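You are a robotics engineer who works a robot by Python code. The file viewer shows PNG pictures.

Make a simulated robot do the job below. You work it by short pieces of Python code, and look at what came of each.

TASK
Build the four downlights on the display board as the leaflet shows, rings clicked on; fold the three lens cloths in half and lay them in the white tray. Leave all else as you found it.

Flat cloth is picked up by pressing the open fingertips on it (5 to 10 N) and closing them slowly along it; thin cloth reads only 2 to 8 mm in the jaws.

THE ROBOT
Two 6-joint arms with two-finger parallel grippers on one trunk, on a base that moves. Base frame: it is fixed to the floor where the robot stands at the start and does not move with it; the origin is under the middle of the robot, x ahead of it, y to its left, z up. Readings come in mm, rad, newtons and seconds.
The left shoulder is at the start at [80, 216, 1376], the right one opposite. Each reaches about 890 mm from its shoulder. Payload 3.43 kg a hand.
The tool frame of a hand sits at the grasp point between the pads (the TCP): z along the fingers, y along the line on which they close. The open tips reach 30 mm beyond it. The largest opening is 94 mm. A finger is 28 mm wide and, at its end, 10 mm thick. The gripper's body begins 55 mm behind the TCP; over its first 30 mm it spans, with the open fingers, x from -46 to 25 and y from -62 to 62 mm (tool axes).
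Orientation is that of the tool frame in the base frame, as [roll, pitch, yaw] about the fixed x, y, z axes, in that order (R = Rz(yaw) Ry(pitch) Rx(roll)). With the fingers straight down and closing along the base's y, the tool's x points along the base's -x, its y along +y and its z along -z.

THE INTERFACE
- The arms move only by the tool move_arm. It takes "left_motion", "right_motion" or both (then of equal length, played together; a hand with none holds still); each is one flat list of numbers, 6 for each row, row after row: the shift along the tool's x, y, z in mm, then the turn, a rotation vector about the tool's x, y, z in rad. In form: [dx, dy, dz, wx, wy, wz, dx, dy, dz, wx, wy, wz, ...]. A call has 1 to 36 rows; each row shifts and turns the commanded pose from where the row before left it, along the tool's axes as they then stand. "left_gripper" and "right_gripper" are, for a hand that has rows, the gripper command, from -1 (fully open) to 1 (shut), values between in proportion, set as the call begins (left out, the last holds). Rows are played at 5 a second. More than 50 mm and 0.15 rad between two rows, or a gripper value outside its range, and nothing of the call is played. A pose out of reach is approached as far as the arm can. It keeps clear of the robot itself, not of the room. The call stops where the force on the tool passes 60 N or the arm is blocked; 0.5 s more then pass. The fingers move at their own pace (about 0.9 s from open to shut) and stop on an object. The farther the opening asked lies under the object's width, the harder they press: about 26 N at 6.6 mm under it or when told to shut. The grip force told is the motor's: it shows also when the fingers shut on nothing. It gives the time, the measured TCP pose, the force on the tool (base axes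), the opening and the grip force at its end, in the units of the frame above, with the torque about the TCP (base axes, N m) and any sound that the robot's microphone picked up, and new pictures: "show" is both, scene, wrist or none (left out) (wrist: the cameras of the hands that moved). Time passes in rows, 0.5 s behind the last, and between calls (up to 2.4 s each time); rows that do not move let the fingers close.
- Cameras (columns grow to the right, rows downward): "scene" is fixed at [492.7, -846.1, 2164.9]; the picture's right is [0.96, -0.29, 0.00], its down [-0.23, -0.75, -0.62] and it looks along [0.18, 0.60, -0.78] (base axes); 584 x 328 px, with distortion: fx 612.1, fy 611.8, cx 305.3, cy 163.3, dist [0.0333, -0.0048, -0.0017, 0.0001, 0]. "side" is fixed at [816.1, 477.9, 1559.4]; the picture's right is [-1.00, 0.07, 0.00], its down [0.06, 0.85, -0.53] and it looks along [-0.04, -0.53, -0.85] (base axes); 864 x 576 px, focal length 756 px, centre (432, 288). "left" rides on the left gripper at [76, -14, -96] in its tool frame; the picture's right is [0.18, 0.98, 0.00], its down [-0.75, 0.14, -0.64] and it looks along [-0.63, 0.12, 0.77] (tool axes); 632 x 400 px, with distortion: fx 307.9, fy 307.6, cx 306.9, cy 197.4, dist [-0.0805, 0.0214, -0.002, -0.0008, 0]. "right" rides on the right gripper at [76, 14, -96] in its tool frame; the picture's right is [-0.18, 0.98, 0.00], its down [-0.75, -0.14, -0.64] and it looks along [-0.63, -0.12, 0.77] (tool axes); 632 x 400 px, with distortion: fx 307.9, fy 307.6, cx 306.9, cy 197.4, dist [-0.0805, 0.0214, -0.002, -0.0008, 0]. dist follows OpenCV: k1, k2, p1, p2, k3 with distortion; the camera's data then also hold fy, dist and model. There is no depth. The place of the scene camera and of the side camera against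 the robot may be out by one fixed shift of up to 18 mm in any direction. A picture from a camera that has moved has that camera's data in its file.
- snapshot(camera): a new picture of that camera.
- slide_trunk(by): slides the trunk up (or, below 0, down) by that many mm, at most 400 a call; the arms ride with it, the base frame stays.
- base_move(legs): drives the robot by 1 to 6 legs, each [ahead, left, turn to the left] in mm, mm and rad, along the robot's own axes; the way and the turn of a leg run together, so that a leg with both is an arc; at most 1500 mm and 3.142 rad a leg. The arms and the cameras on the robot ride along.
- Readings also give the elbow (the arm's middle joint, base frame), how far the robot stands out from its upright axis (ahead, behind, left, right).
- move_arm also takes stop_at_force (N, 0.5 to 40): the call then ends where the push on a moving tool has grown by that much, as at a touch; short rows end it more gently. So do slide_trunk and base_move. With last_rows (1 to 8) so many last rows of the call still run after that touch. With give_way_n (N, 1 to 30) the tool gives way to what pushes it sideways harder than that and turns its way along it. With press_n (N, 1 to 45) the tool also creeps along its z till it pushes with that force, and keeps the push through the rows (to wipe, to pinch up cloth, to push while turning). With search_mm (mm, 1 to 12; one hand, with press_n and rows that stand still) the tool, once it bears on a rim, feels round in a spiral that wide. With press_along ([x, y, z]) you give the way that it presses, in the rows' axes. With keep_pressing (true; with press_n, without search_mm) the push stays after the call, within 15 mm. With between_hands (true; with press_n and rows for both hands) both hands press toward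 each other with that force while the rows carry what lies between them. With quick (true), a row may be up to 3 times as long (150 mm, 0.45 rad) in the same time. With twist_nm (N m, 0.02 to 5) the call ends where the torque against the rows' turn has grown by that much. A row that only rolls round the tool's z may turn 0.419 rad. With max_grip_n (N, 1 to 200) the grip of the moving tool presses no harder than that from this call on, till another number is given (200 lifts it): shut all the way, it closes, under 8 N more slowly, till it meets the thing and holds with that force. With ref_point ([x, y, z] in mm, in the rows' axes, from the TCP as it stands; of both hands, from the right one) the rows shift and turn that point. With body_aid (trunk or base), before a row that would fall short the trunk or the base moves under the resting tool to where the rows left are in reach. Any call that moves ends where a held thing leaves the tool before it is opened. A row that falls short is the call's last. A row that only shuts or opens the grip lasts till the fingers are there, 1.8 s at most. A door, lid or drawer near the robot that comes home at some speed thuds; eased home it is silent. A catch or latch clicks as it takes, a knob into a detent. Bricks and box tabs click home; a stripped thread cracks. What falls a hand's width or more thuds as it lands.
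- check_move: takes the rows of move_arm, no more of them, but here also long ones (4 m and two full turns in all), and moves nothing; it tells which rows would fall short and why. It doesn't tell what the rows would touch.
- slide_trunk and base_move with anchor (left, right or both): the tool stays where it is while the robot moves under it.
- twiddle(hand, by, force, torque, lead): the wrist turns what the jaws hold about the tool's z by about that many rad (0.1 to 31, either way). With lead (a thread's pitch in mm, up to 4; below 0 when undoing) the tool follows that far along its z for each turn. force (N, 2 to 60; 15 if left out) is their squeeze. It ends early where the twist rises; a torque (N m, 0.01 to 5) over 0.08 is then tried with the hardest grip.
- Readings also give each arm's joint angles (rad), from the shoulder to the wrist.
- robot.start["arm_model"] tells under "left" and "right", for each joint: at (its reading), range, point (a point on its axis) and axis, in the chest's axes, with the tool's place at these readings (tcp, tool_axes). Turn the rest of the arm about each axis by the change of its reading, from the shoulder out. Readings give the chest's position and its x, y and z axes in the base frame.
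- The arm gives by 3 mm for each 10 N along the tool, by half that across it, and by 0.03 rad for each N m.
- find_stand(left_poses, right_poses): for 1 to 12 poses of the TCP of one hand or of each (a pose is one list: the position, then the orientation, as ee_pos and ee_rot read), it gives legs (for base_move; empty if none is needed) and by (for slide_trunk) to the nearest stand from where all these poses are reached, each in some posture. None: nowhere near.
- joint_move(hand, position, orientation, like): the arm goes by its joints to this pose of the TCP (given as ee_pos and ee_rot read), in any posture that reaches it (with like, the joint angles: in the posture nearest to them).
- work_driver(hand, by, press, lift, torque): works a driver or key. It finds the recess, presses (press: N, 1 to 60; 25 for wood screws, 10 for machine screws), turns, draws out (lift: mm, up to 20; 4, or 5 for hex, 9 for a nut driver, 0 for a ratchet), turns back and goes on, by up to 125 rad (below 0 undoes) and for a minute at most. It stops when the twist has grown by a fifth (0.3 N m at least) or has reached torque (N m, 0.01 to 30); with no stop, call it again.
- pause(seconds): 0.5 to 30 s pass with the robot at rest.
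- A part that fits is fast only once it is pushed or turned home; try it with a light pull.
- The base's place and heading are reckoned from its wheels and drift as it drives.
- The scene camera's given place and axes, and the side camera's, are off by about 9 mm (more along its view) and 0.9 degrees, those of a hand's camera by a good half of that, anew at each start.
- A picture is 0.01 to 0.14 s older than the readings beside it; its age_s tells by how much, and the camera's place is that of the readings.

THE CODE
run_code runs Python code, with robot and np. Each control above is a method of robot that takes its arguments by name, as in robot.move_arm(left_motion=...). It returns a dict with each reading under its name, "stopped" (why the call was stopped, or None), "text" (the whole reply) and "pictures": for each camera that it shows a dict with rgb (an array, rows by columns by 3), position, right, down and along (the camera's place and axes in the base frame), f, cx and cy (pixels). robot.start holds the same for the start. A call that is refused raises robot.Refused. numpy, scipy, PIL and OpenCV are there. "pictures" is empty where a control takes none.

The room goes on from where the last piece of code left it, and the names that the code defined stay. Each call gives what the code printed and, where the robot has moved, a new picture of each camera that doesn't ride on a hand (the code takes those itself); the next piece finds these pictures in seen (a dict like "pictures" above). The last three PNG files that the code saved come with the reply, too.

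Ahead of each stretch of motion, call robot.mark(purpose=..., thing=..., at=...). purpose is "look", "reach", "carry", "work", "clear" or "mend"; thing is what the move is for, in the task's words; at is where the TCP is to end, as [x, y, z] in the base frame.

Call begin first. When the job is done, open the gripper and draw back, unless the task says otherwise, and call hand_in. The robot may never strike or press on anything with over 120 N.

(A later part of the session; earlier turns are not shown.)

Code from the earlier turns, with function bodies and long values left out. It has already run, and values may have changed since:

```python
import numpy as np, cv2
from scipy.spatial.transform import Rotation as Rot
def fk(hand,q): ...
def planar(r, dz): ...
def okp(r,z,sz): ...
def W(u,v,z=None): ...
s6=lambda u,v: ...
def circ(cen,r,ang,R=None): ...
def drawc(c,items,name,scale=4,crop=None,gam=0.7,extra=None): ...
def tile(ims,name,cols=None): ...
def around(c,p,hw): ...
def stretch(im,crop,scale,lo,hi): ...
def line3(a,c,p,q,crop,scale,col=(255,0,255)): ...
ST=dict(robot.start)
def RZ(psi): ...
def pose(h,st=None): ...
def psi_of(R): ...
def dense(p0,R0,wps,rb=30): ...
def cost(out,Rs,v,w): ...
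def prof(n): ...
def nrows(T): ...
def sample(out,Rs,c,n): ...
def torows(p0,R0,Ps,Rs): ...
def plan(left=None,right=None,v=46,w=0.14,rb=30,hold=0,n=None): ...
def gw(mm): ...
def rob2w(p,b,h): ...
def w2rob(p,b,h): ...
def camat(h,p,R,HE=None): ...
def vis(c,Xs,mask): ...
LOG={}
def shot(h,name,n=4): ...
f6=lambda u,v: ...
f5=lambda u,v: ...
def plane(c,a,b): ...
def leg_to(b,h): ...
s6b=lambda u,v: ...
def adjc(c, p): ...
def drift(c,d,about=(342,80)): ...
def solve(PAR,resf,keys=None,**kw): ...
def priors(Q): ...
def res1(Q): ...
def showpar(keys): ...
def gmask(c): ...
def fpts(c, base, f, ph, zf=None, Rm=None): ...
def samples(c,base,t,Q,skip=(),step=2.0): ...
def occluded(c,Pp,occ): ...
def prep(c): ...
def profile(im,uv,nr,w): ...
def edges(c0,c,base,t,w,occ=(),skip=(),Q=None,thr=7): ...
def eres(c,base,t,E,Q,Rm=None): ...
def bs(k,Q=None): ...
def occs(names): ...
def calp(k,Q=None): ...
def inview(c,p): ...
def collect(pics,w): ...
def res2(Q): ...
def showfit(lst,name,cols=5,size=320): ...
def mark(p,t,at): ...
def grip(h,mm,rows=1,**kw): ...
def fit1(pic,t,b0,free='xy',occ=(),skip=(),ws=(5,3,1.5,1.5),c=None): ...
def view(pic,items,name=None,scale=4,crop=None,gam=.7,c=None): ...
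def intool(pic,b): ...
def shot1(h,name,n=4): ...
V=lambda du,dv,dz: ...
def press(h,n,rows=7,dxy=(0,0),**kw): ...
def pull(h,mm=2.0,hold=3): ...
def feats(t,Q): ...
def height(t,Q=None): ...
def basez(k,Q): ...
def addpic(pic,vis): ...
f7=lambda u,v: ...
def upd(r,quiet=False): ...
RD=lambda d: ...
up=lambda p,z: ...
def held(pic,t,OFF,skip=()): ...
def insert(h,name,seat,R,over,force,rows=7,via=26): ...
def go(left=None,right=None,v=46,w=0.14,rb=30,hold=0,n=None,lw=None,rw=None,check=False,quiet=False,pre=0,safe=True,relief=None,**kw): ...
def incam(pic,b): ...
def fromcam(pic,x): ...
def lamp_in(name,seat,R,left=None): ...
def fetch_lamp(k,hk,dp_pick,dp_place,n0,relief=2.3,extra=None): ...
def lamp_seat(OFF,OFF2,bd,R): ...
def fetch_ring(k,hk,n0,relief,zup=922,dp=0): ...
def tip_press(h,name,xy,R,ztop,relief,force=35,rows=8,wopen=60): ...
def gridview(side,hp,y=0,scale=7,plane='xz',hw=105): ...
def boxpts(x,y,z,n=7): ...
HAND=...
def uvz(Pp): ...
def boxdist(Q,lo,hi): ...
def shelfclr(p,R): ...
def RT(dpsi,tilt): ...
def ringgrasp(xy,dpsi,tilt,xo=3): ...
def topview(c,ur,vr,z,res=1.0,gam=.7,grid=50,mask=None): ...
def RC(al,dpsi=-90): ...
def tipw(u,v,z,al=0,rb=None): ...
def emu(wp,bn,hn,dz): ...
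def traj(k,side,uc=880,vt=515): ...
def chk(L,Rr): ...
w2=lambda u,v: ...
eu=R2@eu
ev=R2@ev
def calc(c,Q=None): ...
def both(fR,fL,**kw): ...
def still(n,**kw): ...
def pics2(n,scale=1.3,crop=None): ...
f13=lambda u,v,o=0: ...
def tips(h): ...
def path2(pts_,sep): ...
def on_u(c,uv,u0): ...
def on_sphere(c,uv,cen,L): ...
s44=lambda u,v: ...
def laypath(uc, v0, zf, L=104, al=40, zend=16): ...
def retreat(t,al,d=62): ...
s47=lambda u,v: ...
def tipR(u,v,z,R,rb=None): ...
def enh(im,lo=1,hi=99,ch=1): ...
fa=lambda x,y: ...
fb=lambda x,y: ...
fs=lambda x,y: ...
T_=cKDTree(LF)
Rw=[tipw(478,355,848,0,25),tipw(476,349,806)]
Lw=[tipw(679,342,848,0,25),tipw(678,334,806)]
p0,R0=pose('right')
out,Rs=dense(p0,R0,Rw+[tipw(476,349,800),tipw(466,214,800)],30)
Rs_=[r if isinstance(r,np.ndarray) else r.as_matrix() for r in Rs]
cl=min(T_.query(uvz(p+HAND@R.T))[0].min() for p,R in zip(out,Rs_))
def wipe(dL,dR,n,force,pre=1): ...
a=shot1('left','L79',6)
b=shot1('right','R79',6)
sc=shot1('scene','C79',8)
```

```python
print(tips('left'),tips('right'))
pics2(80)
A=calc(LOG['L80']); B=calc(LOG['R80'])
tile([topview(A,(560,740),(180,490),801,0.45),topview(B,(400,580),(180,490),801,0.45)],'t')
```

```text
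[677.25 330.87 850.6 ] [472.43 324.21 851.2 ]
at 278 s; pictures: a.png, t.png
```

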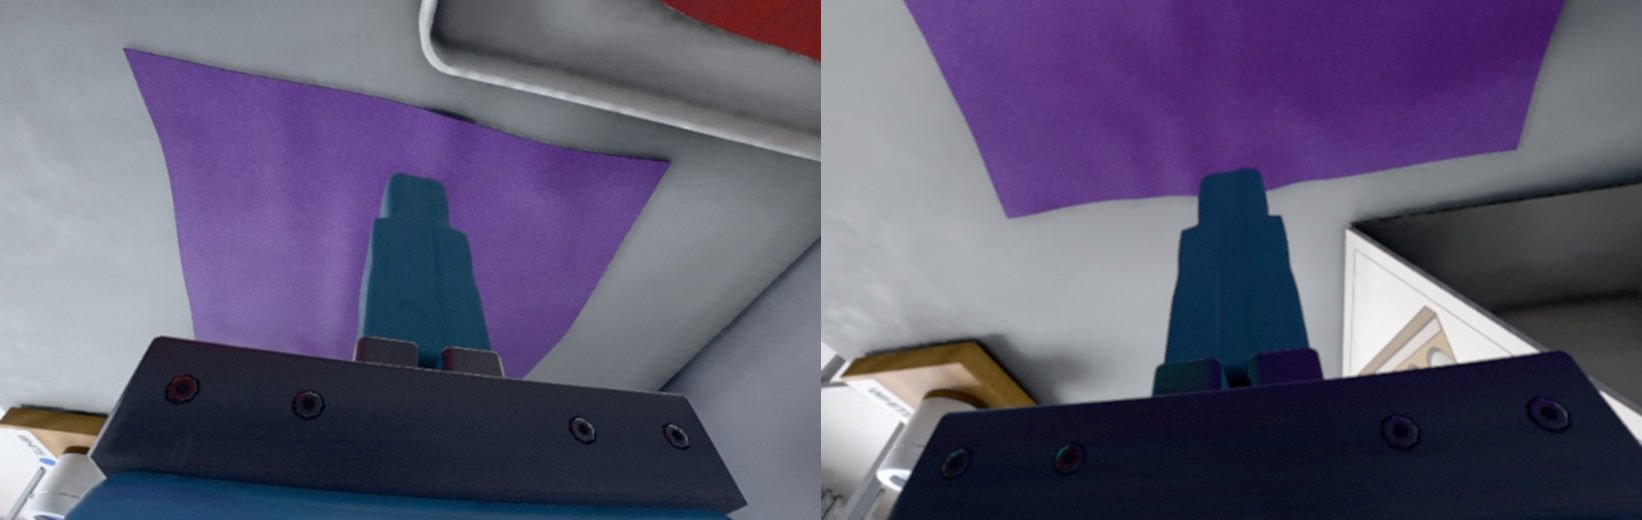

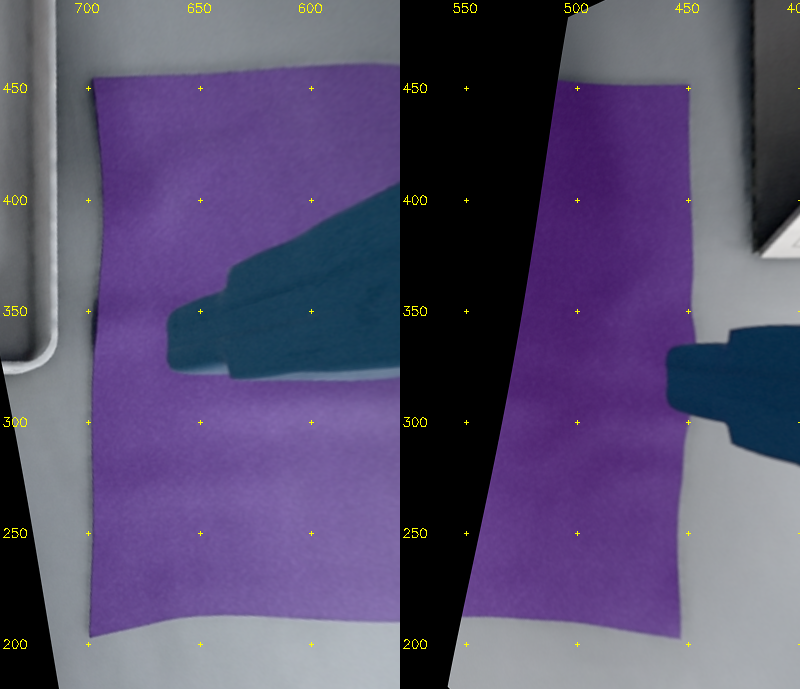

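```python
both([tipw(470,324.5,805.5)],[tipw(676,334,805.5)],v=12,lw=52,rw=52)
still(5,press_n=7); still(3,press_n=8)
print(tips('left'),tips('right'))
for h in('left','right'): print(h,ST[h+'_ft_torque'], np.round(np.degrees(Rot.from_matrix(RC(0).T@pose(h)[1]).as_rotvec()),2))
pics2(81)
A=calc(LOG['L81']); B=calc(LOG['R81'])
tile([topview(A,(560,740),(180,490),801,0.45),topview(B,(400,580),(180,490),801,0.45)],'t')
```

```text
t=279.4 stopped=None chest z 1372.6
 l: [672.5 547.3 836. ] uv=[675.63 334.22] dpsi=-90.0 tilt=0.3 F=[0.7, -1.5, -0.2] w=51.5 g=0.1
 r: [770. 366. 836.] uv=[469.99 324.78] dpsi=-90.0 tilt=0.3 F=[0.6, -1.2, 1.3] w=51.8 g=0.0
t=280.7 stopped=None chest z 1372.7
 l: [672.5 547.4 831.5] uv=[675.72 334.27] dpsi=-90.0 tilt=0.2 F=[0.4, 1.0, 5.4] w=51.8 g=0.1
 r: [769.7 366.  831.8] uv=[470.15 324.52] dpsi=-90.0 tilt=0.5 F=[-0.1, -1.2, 7.0] w=51.8 g=0.8
t=281.5 stopped=None chest z 1372.7
 l: [672.5 547.4 831.4] uv=[675.72 334.27] dpsi=-90.0 tilt=0.2 F=[0.4, 1.2, 8.0] w=51.8 g=0.2
 r: [769.7 366.  831.7] uv=[470.15 324.52] dpsi=-90.0 tilt=0.5 F=[0.3, -1.3, 8.2] w=51.8 g=0.0
[675.78 334.38 800.4 ] [469.93 324.63 800.7 ]
left [-0.14, 0.21, 0.18] [-0.21  0.11  0.  ]
right [-0.12, 0.24, -0.22] [-0.21 -0.4   0.  ]
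at 282 s; pictures: scene, side, a.png, t.png
```

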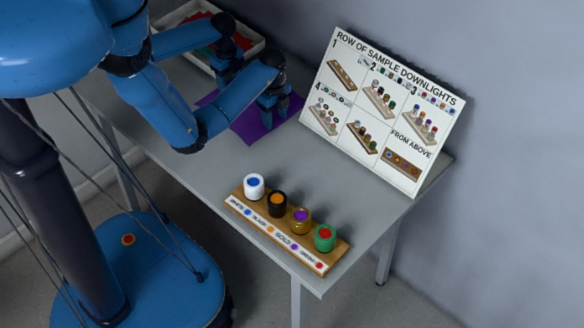

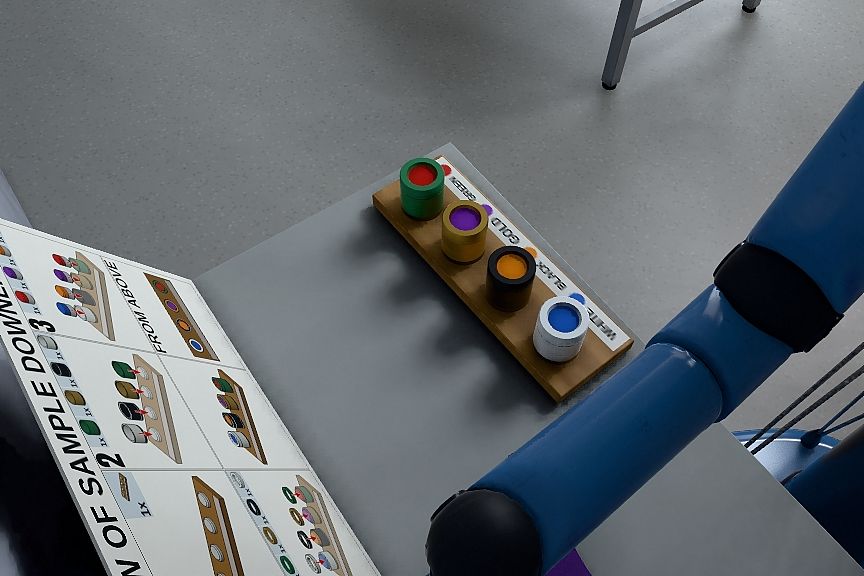

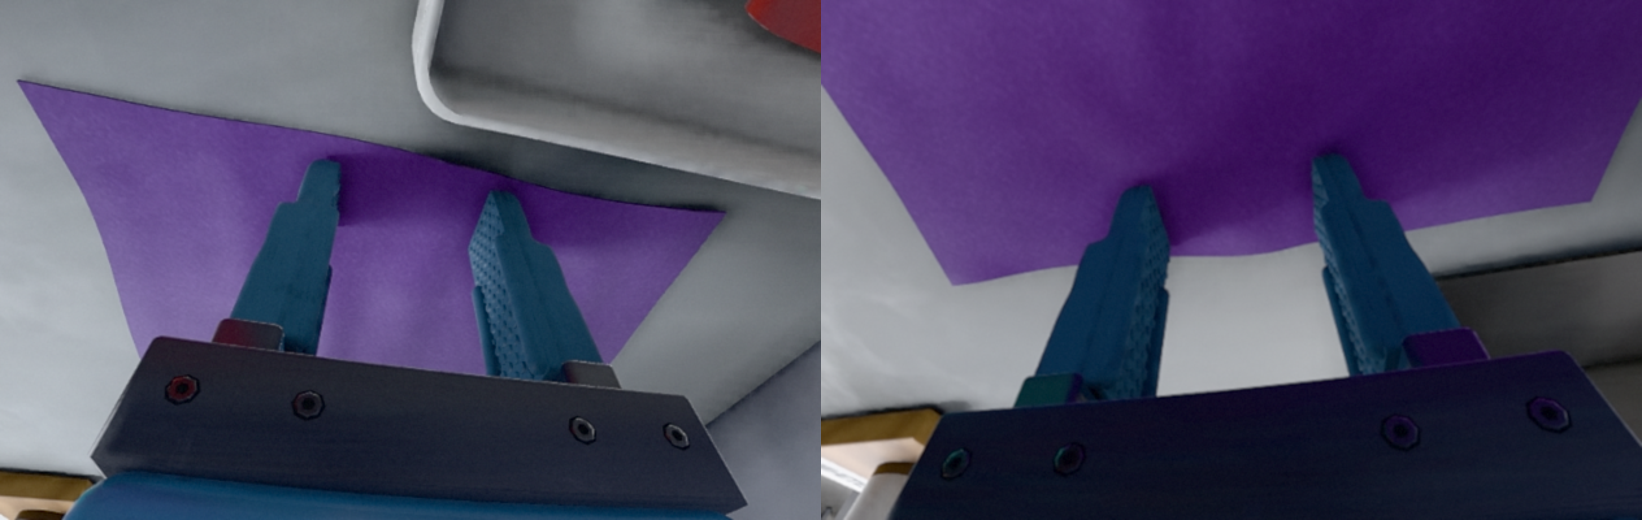

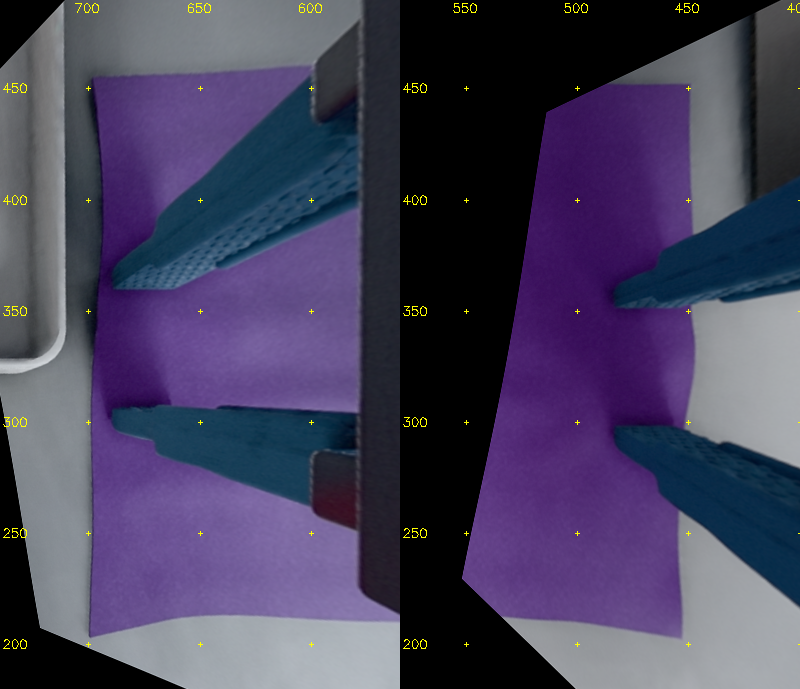

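```python
still(8,press_n=8,left_gripper=1,right_gripper=1,max_grip_n=25)
print(tips('left'),tips('right'))
pics2(82)
A=calc(LOG['L82']); B=calc(LOG['R82'])
tile([topview(A,(560,740),(180,490),801,0.45),topview(B,(400,580),(180,490),801,0.45)],'t')
```

```text
t=288.1 stopped=None chest z 1372.7
 l: [674.  547.8 831.5] uv=[675.29 335.76] dpsi=-89.9 tilt=0.9 F=[0.8, -1.1, 8.2] w=3.3 g=6.3
 r: [770.  366.2 831.8] uv=[470.16 324.88] dpsi=-90.0 tilt=0.5 F=[-1.2, -0.5, 7.9] w=5.6 g=3.2
[675.23 336.24 800.5 ] [470.01 325.09 800.8 ]
at 288 s; pictures: scene, side, a.png, t.png
```

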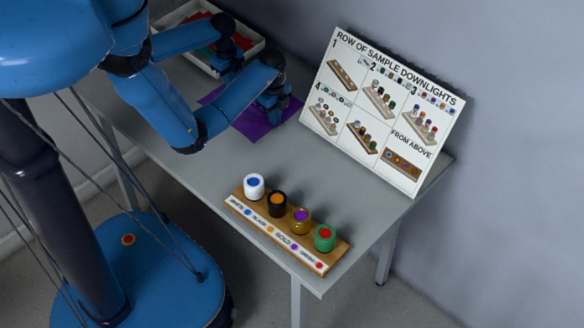

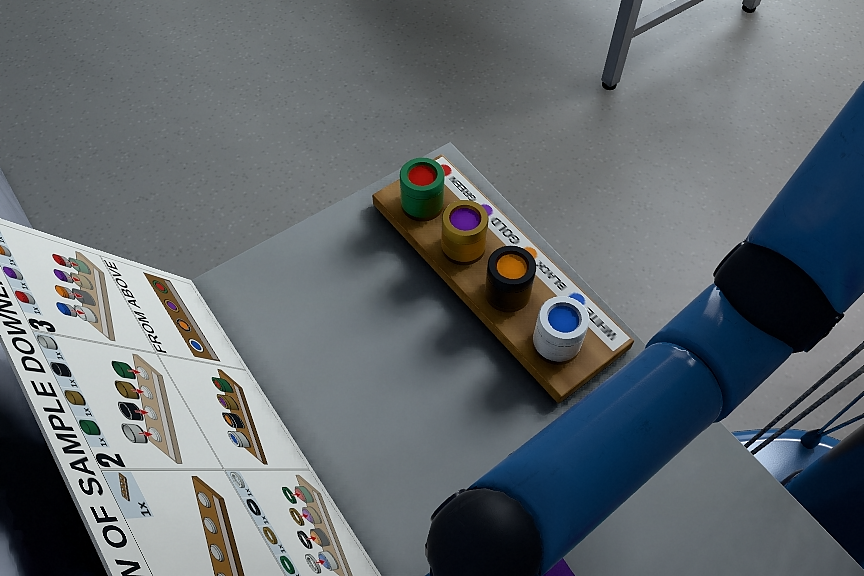

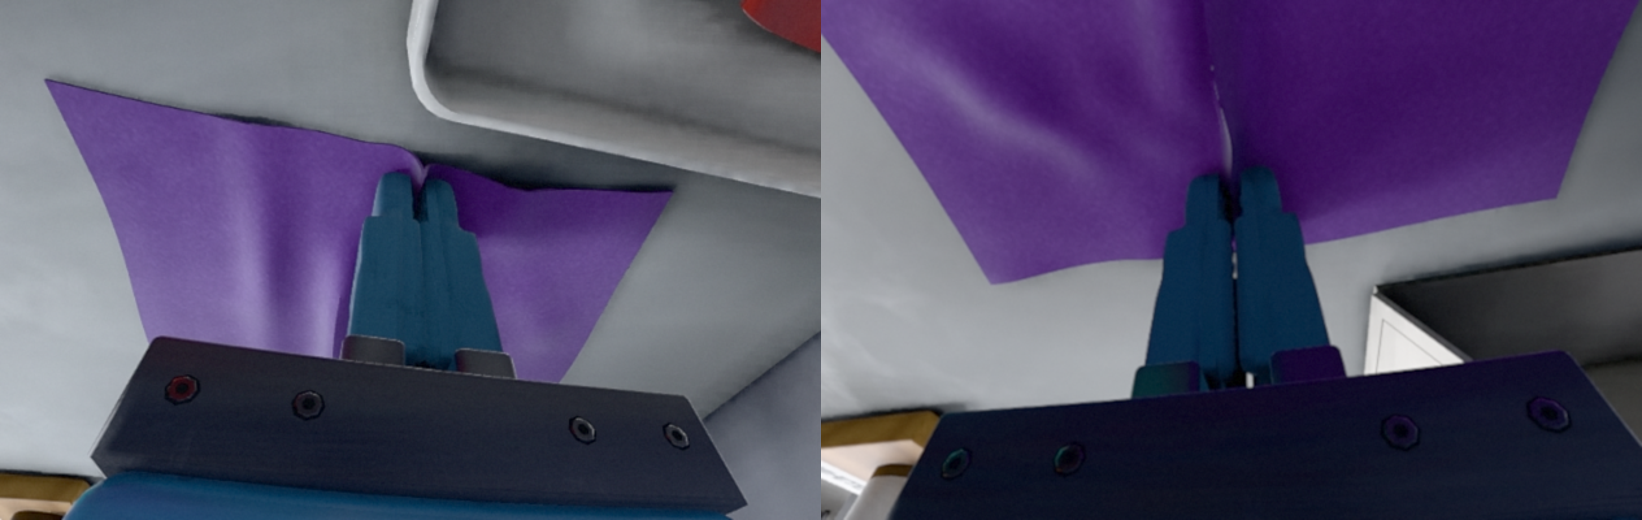

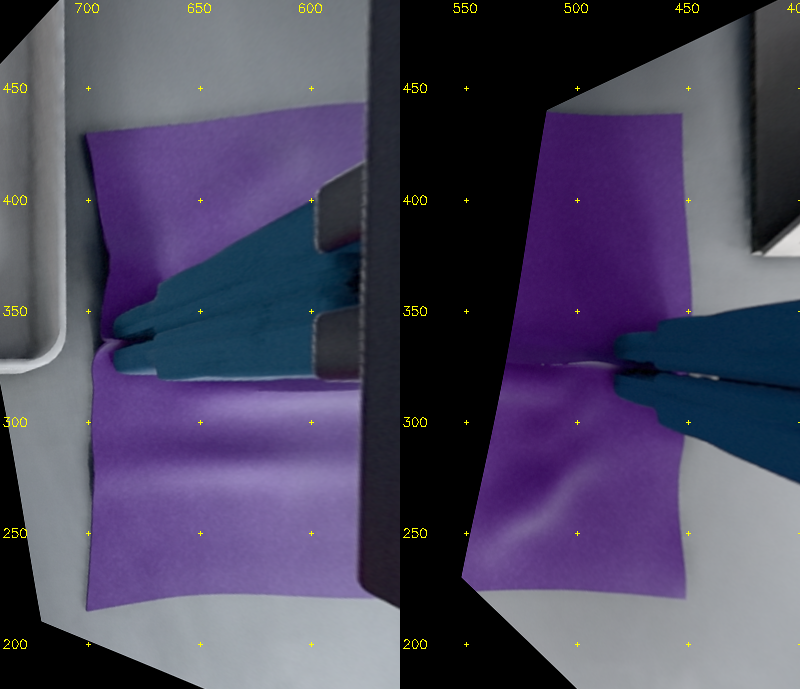

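```python
mark('mend','purple lens cloth',tipw(675.5,320,801)[0])
go(left=[tipw(675.3,333,807,0,3),tipw(675.3,320.5,807,0,2),tipw(675.3,319.5,804.5)],v=6,pre=2,relief={'left':2.5},lw=36)
print(tips('left'))
press('left',8,rows=6)
print(tips('left'),tips('right'))
pics2(83)
A=calc(LOG['L83']); B=calc(LOG['R83'])
tile([topview(A,(560,740),(180,490),801,0.45),topview(B,(400,580),(180,490),801,0.45)],'t')
```

```text
t=290.1 stopped=None chest z 1372.7
 l: [658.1 539.3 834. ] uv=[676.16 317.75] dpsi=-90.4 tilt=0.3 F=[1.0, 1.0, 1.6] w=36.3 g=0.4
 r: [770.1 366.2 831.7] uv=[470.11 324.97] dpsi=-90.0 tilt=0.4 F=[-1.5, -1.0, 8.2] w=5.6 g=2.9
[676.16 317.58 803.  ]
t=291.5 stopped=None chest z 1372.7
 l: [658.7 539.3 831.9] uv=[675.85 318.27] dpsi=-90.4 tilt=0.1 F=[1.5, -0.7, 8.8] w=36.3 g=0.4
 r: [770.  366.2 831.8] uv=[470.16 324.88] dpsi=-90.0 tilt=0.6 F=[-1.2, -0.9, 8.4] w=5.6 g=2.5
[675.79 318.22 800.9 ] [469.95 325.09 800.8 ]
at 292 s; pictures: scene, side, a.png, t.png
```

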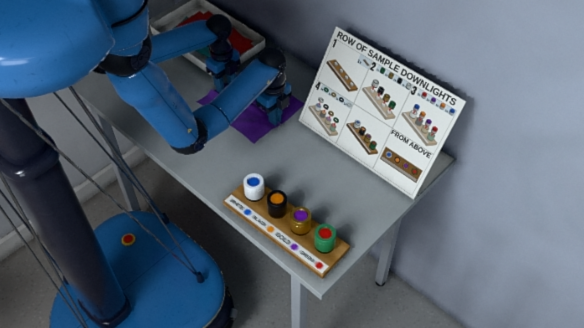

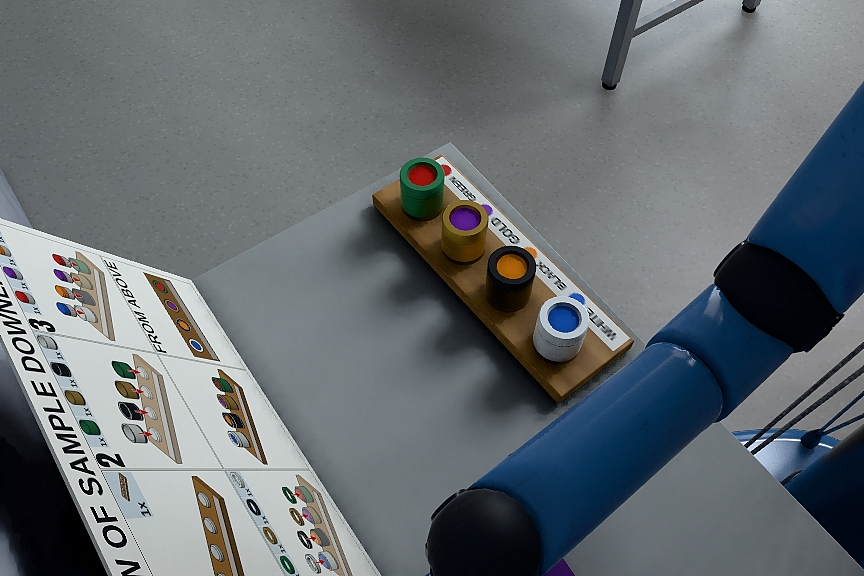

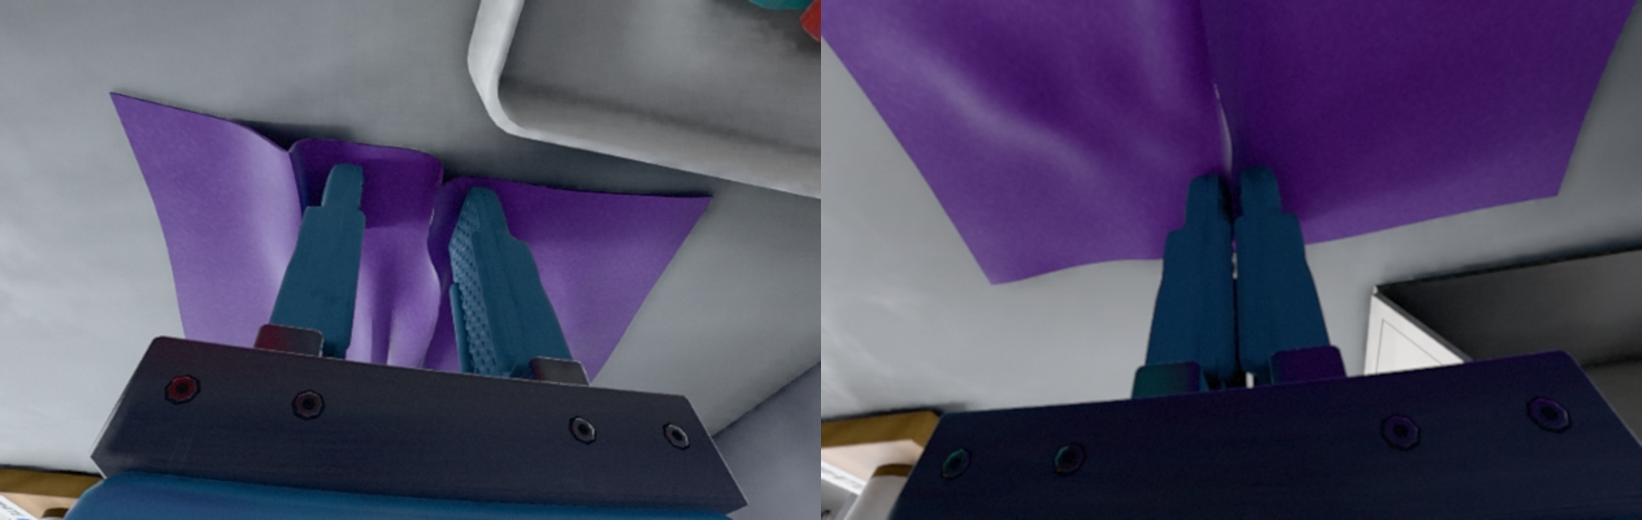

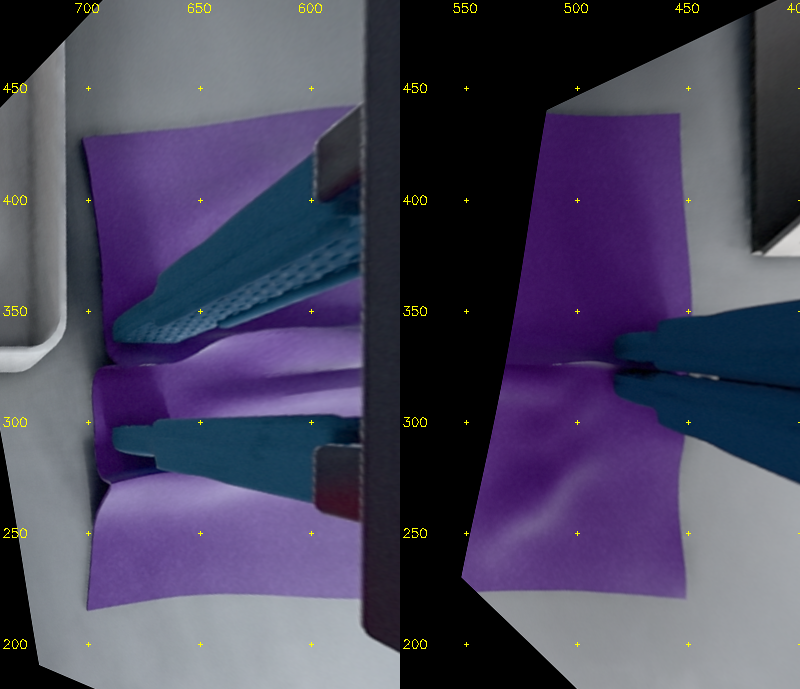

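```python
r=upd(robot.move_arm(left_motion=[0.]*6*8,left_gripper=1,press_n=8,max_grip_n=25))
print(tips('left'),tips('right'))
pics2(84)
A=calc(LOG['L84']); B=calc(LOG['R84'])
tile([topview(A,(560,740),(180,490),801,0.45),topview(B,(400,580),(180,490),801,0.45)],'t')
```

```text
t=298.1 stopped=None chest z 1372.7
 l: [660.3 539.6 832. ] uv=[675.29 319.79] dpsi=-90.1 tilt=0.3 F=[3.2, -0.4, 7.8] w=2.6 g=10.0
 r: [770.  366.2 831.8] uv=[470.16 324.88] dpsi=-90.0 tilt=0.5 F=[-1.4, -0.6, 8.2] w=5.6 g=3.1
[675.23 319.62 801.  ] [470.01 325.09 800.8 ]
at 298 s; pictures: scene, side, a.png, t.png
```

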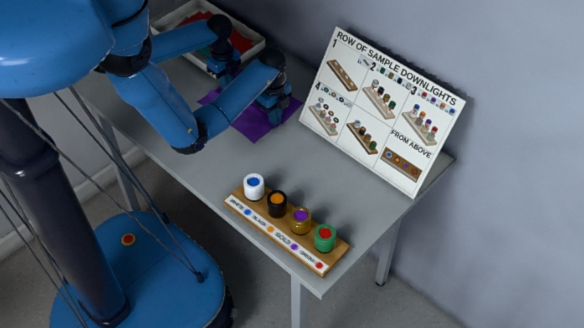

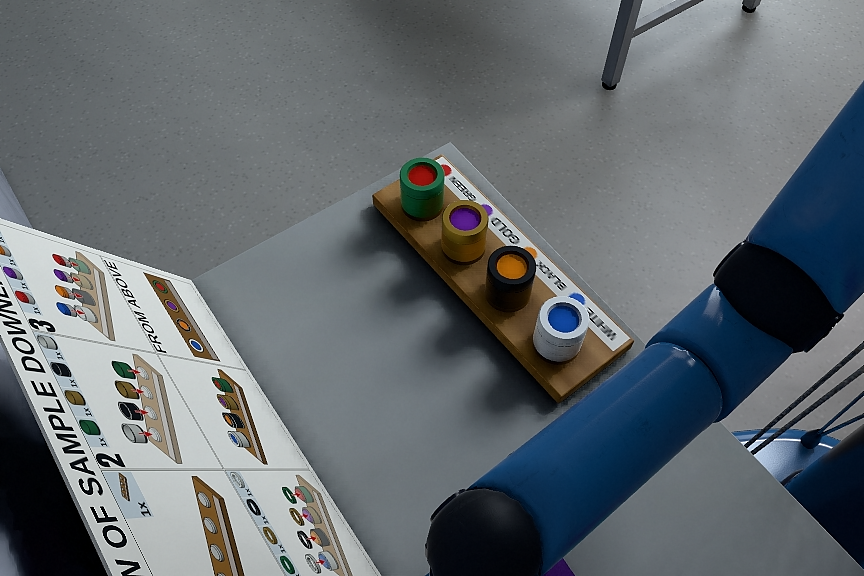

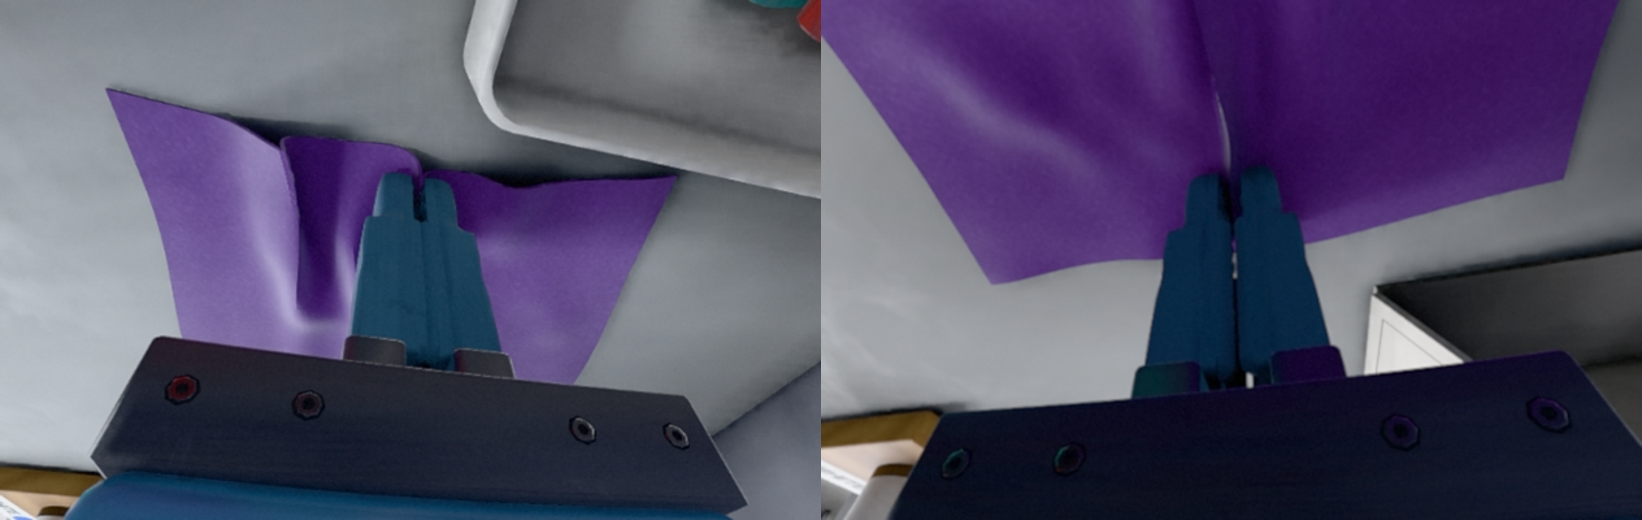

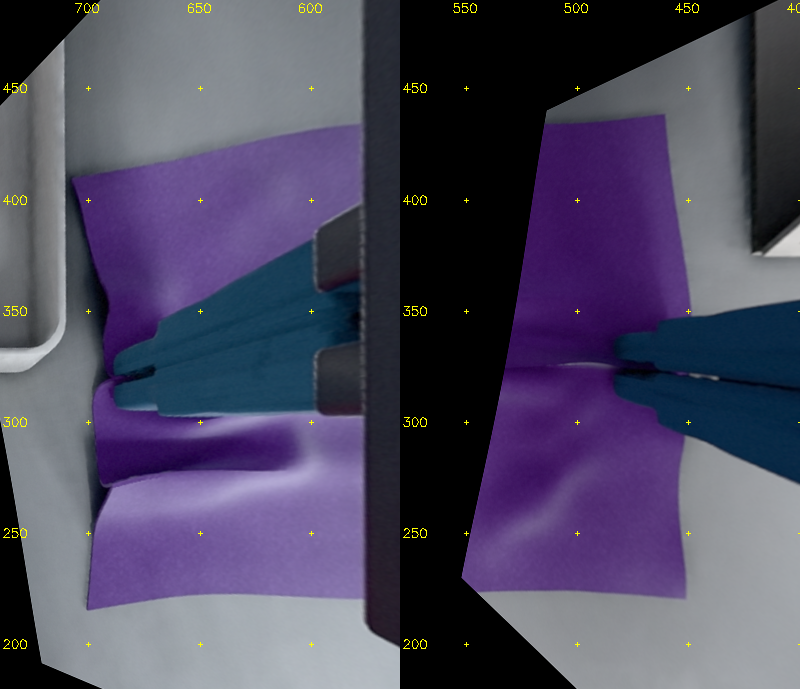

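```python
mark('mend','purple lens cloth',tipw(675.5,305,801)[0])
t0=tips('left')
go(left=[tipw(675.3,319.6,808.5,0)],v=10,pre=1,relief={'left':2.5})
go(left=[tipw(675.3,307,809,1.0,2),tipw(675.3,305.5,805.5,1.5)],v=6,lw=31)
print(tips('left'))
press('left',8,rows=6)
print(tips('left'),np.round(np.degrees(Rot.from_matrix(RC(0).T@pose('left')[1]).as_rotvec()),2))
pics2(85)
A=calc(LOG['L85']); B=calc(LOG['R85'])
tile([topview(A,(560,740),(180,490),801,0.45),topview(B,(400,580),(180,490),801,0.45)],'t')
```

```text
t=299.3 stopped=None chest z 1372.7
 l: [658.2 539.3 837.9] uv=[676.11 317.84] dpsi=-90.1 tilt=0.5 F=[1.9, -1.4, -0.3] w=2.6 g=10.0
 r: [770.1 366.2 831.7] uv=[470.11 324.97] dpsi=-90.0 tilt=0.4 F=[-1.7, -0.9, 8.3] w=5.6 g=3.3
t=300.8 stopped=None chest z 1372.7
 l: [647.1 531.8 837. ] uv=[675.37 304.46] dpsi=-90.1 tilt=1.5 F=[-0.6, 0.7, 0.6] w=30.7 g=0.7
 r: [770.  366.2 831.8] uv=[470.16 324.88] dpsi=-90.0 tilt=0.4 F=[-1.4, -0.7, 8.2] w=5.6 g=2.9
[675.65 305.22 806.01]
t=302.1 stopped=None chest z 1372.7
 l: [647.3 531.7 832.5] uv=[675.18 304.58] dpsi=-90.2 tilt=1.4 F=[-0.4, 0.5, 7.9] w=30.7 g=0.0
 r: [770.  366.2 831.8] uv=[470.16 324.88] dpsi=-90.0 tilt=0.6 F=[-0.9, -0.7, 8.0] w=5.6 g=3.3
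[675.34 305.34 801.51] [-1.41  0.28  0.18]
at 302 s; pictures: scene, side, a.png, t.png
```

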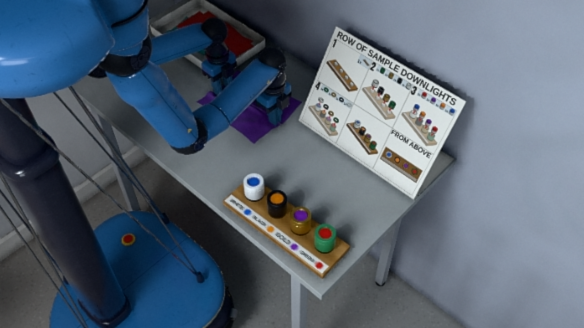

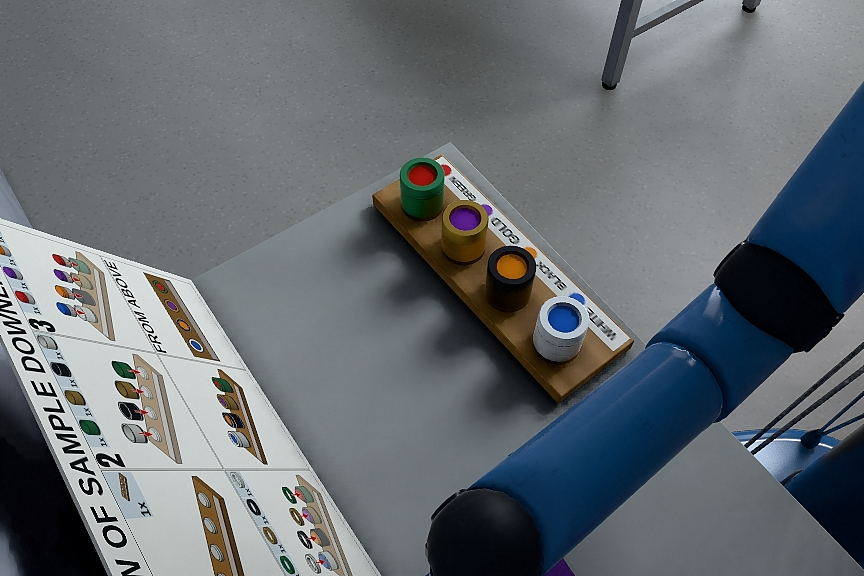

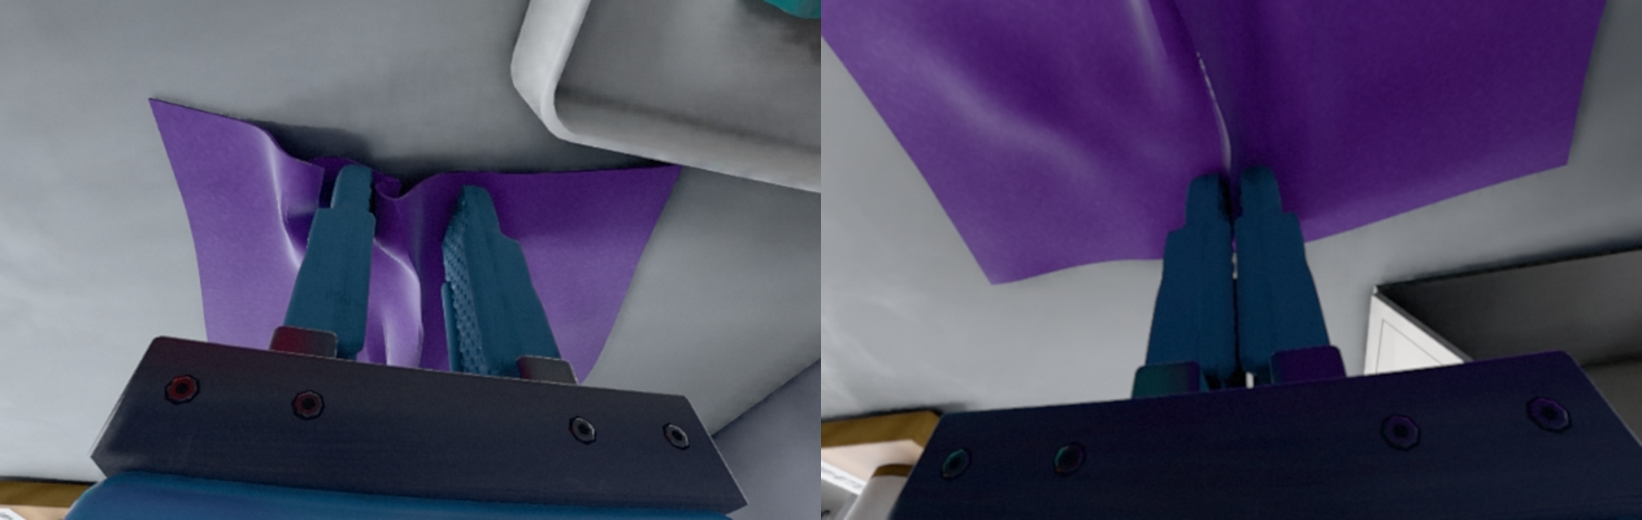

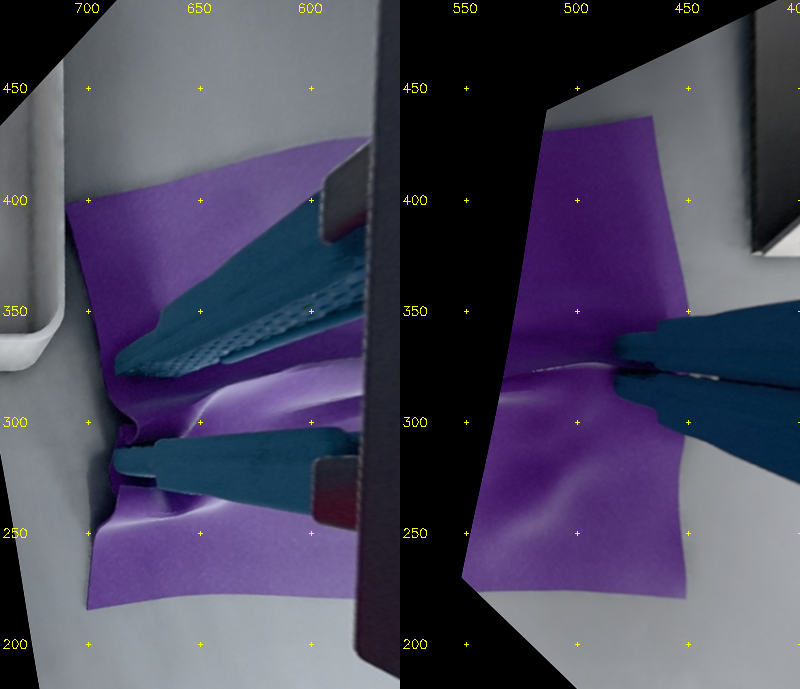

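```python
p,R_=pose('left'); d=R_.T@np.r_[2.5*ev,0]
rows=[0.]*6+([float(x) for x in d]+[0.]*3)*4+[0.]*6*2
r=upd(robot.move_arm(left_motion=rows,left_gripper=1,press_n=8,max_grip_n=25))
print(tips('left'),tips('right'))
pics2(86)
A=calc(LOG['L86']); B=calc(LOG['R86'])
tile([topview(A,(560,740),(180,490),801,0.45),topview(B,(400,580),(180,490),801,0.45)],'t')
```

```text
t=308.7 stopped=None chest z 1372.7
 l: [654.7 535.2 832.1] uv=[674.39 312.73] dpsi=-90.1 tilt=1.5 F=[-3.6, -3.3, 7.1] w=3.0 g=5.6
 r: [769.9 366.1 831.8] uv=[470.13 324.74] dpsi=-90.0 tilt=0.6 F=[-0.3, 0.1, 6.7] w=5.6 g=3.2
[674.54 313.52 801.11] [469.97 325.01 800.8 ]
at 309 s; pictures: scene, side, a.png, t.png
```

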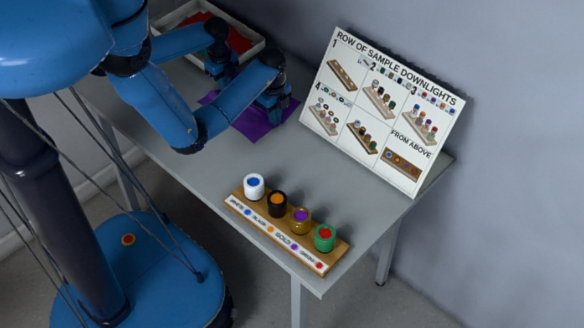

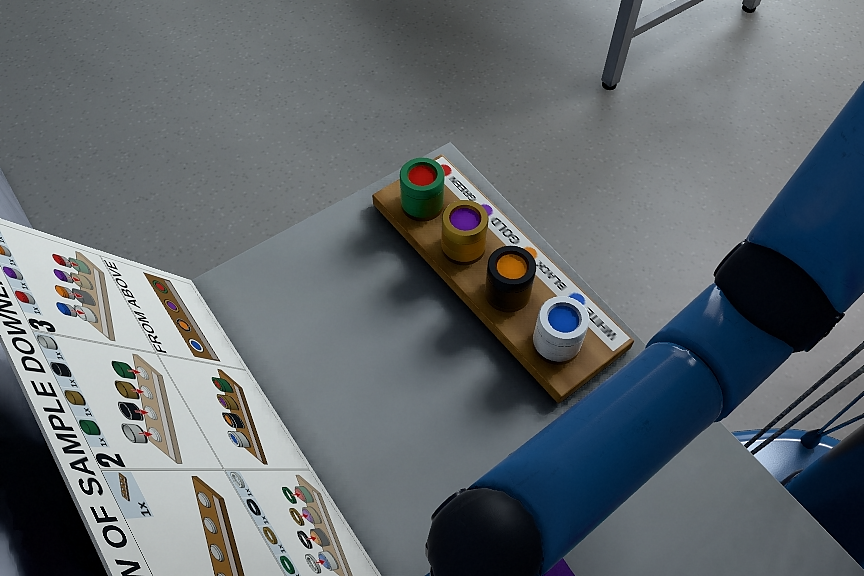

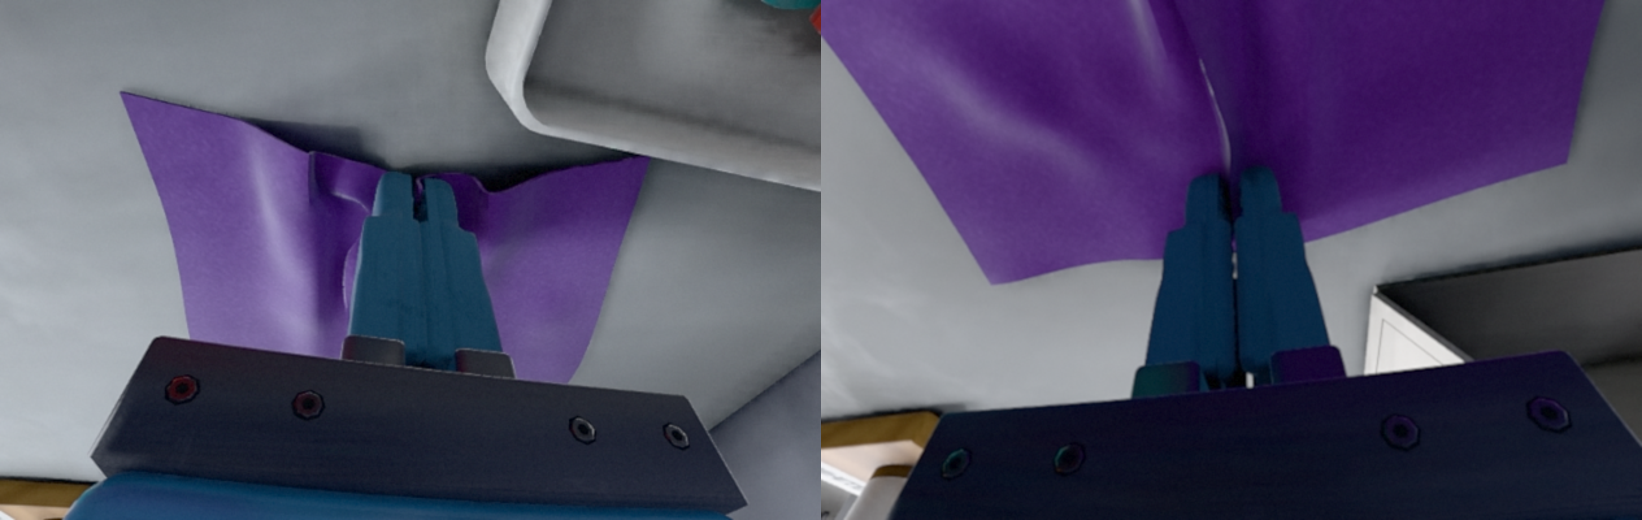

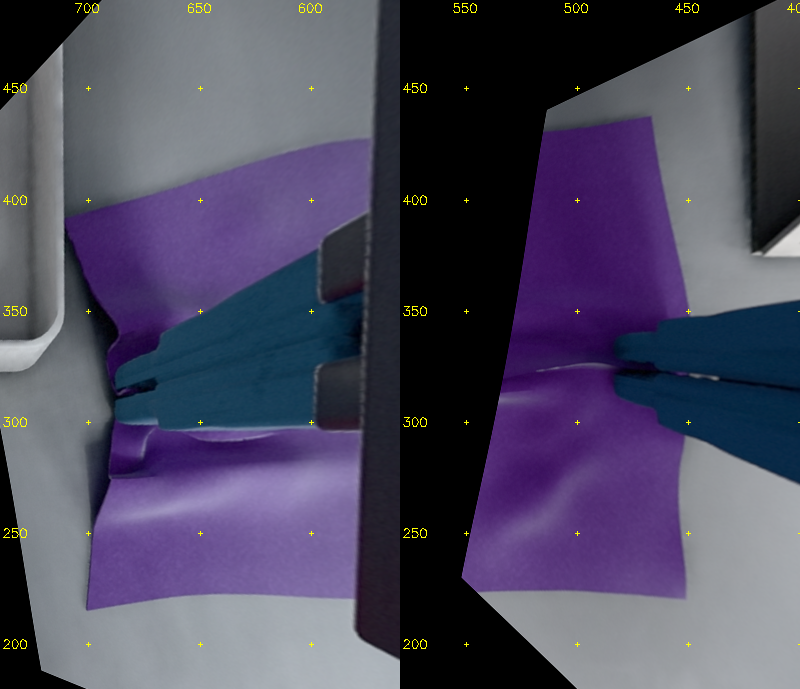

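```python
mark('carry','purple lens cloth',tipw(990,400,835,40)[0])
both([tipw(470.5,324,843)],[tipw(675,322,838)],v=14,pre=2,relief={'left':2,'right':2},lw=0,rw=0,max_grip_n=200)
print(tips('left'),tips('right'))
pics2(87)
A=calc(LOG['L87']); B=calc(LOG['R87'])
tile([topview(A,(560,740),(180,490),801,0.45),topview(B,(400,580),(180,490),801,0.45)],'t')
```

```text
t=310.7 stopped=None chest z 1372.6
 l: [664.  542.5 868.3] uv=[675.88 324.46] dpsi=-90.1 tilt=0.5 F=[0.3, -0.8, 0.1] w=3.0 g=4.8
 r: [768.8 365.5 873.1] uv=[470.18 323.49] dpsi=-90.0 tilt=0.5 F=[-0.8, -1.6, -0.7] w=2.3 g=26.1
[675.94 324.72 837.3 ] [470.24 323.23 842.1 ]
at 311 s; pictures: scene, side, a.png, t.png
```

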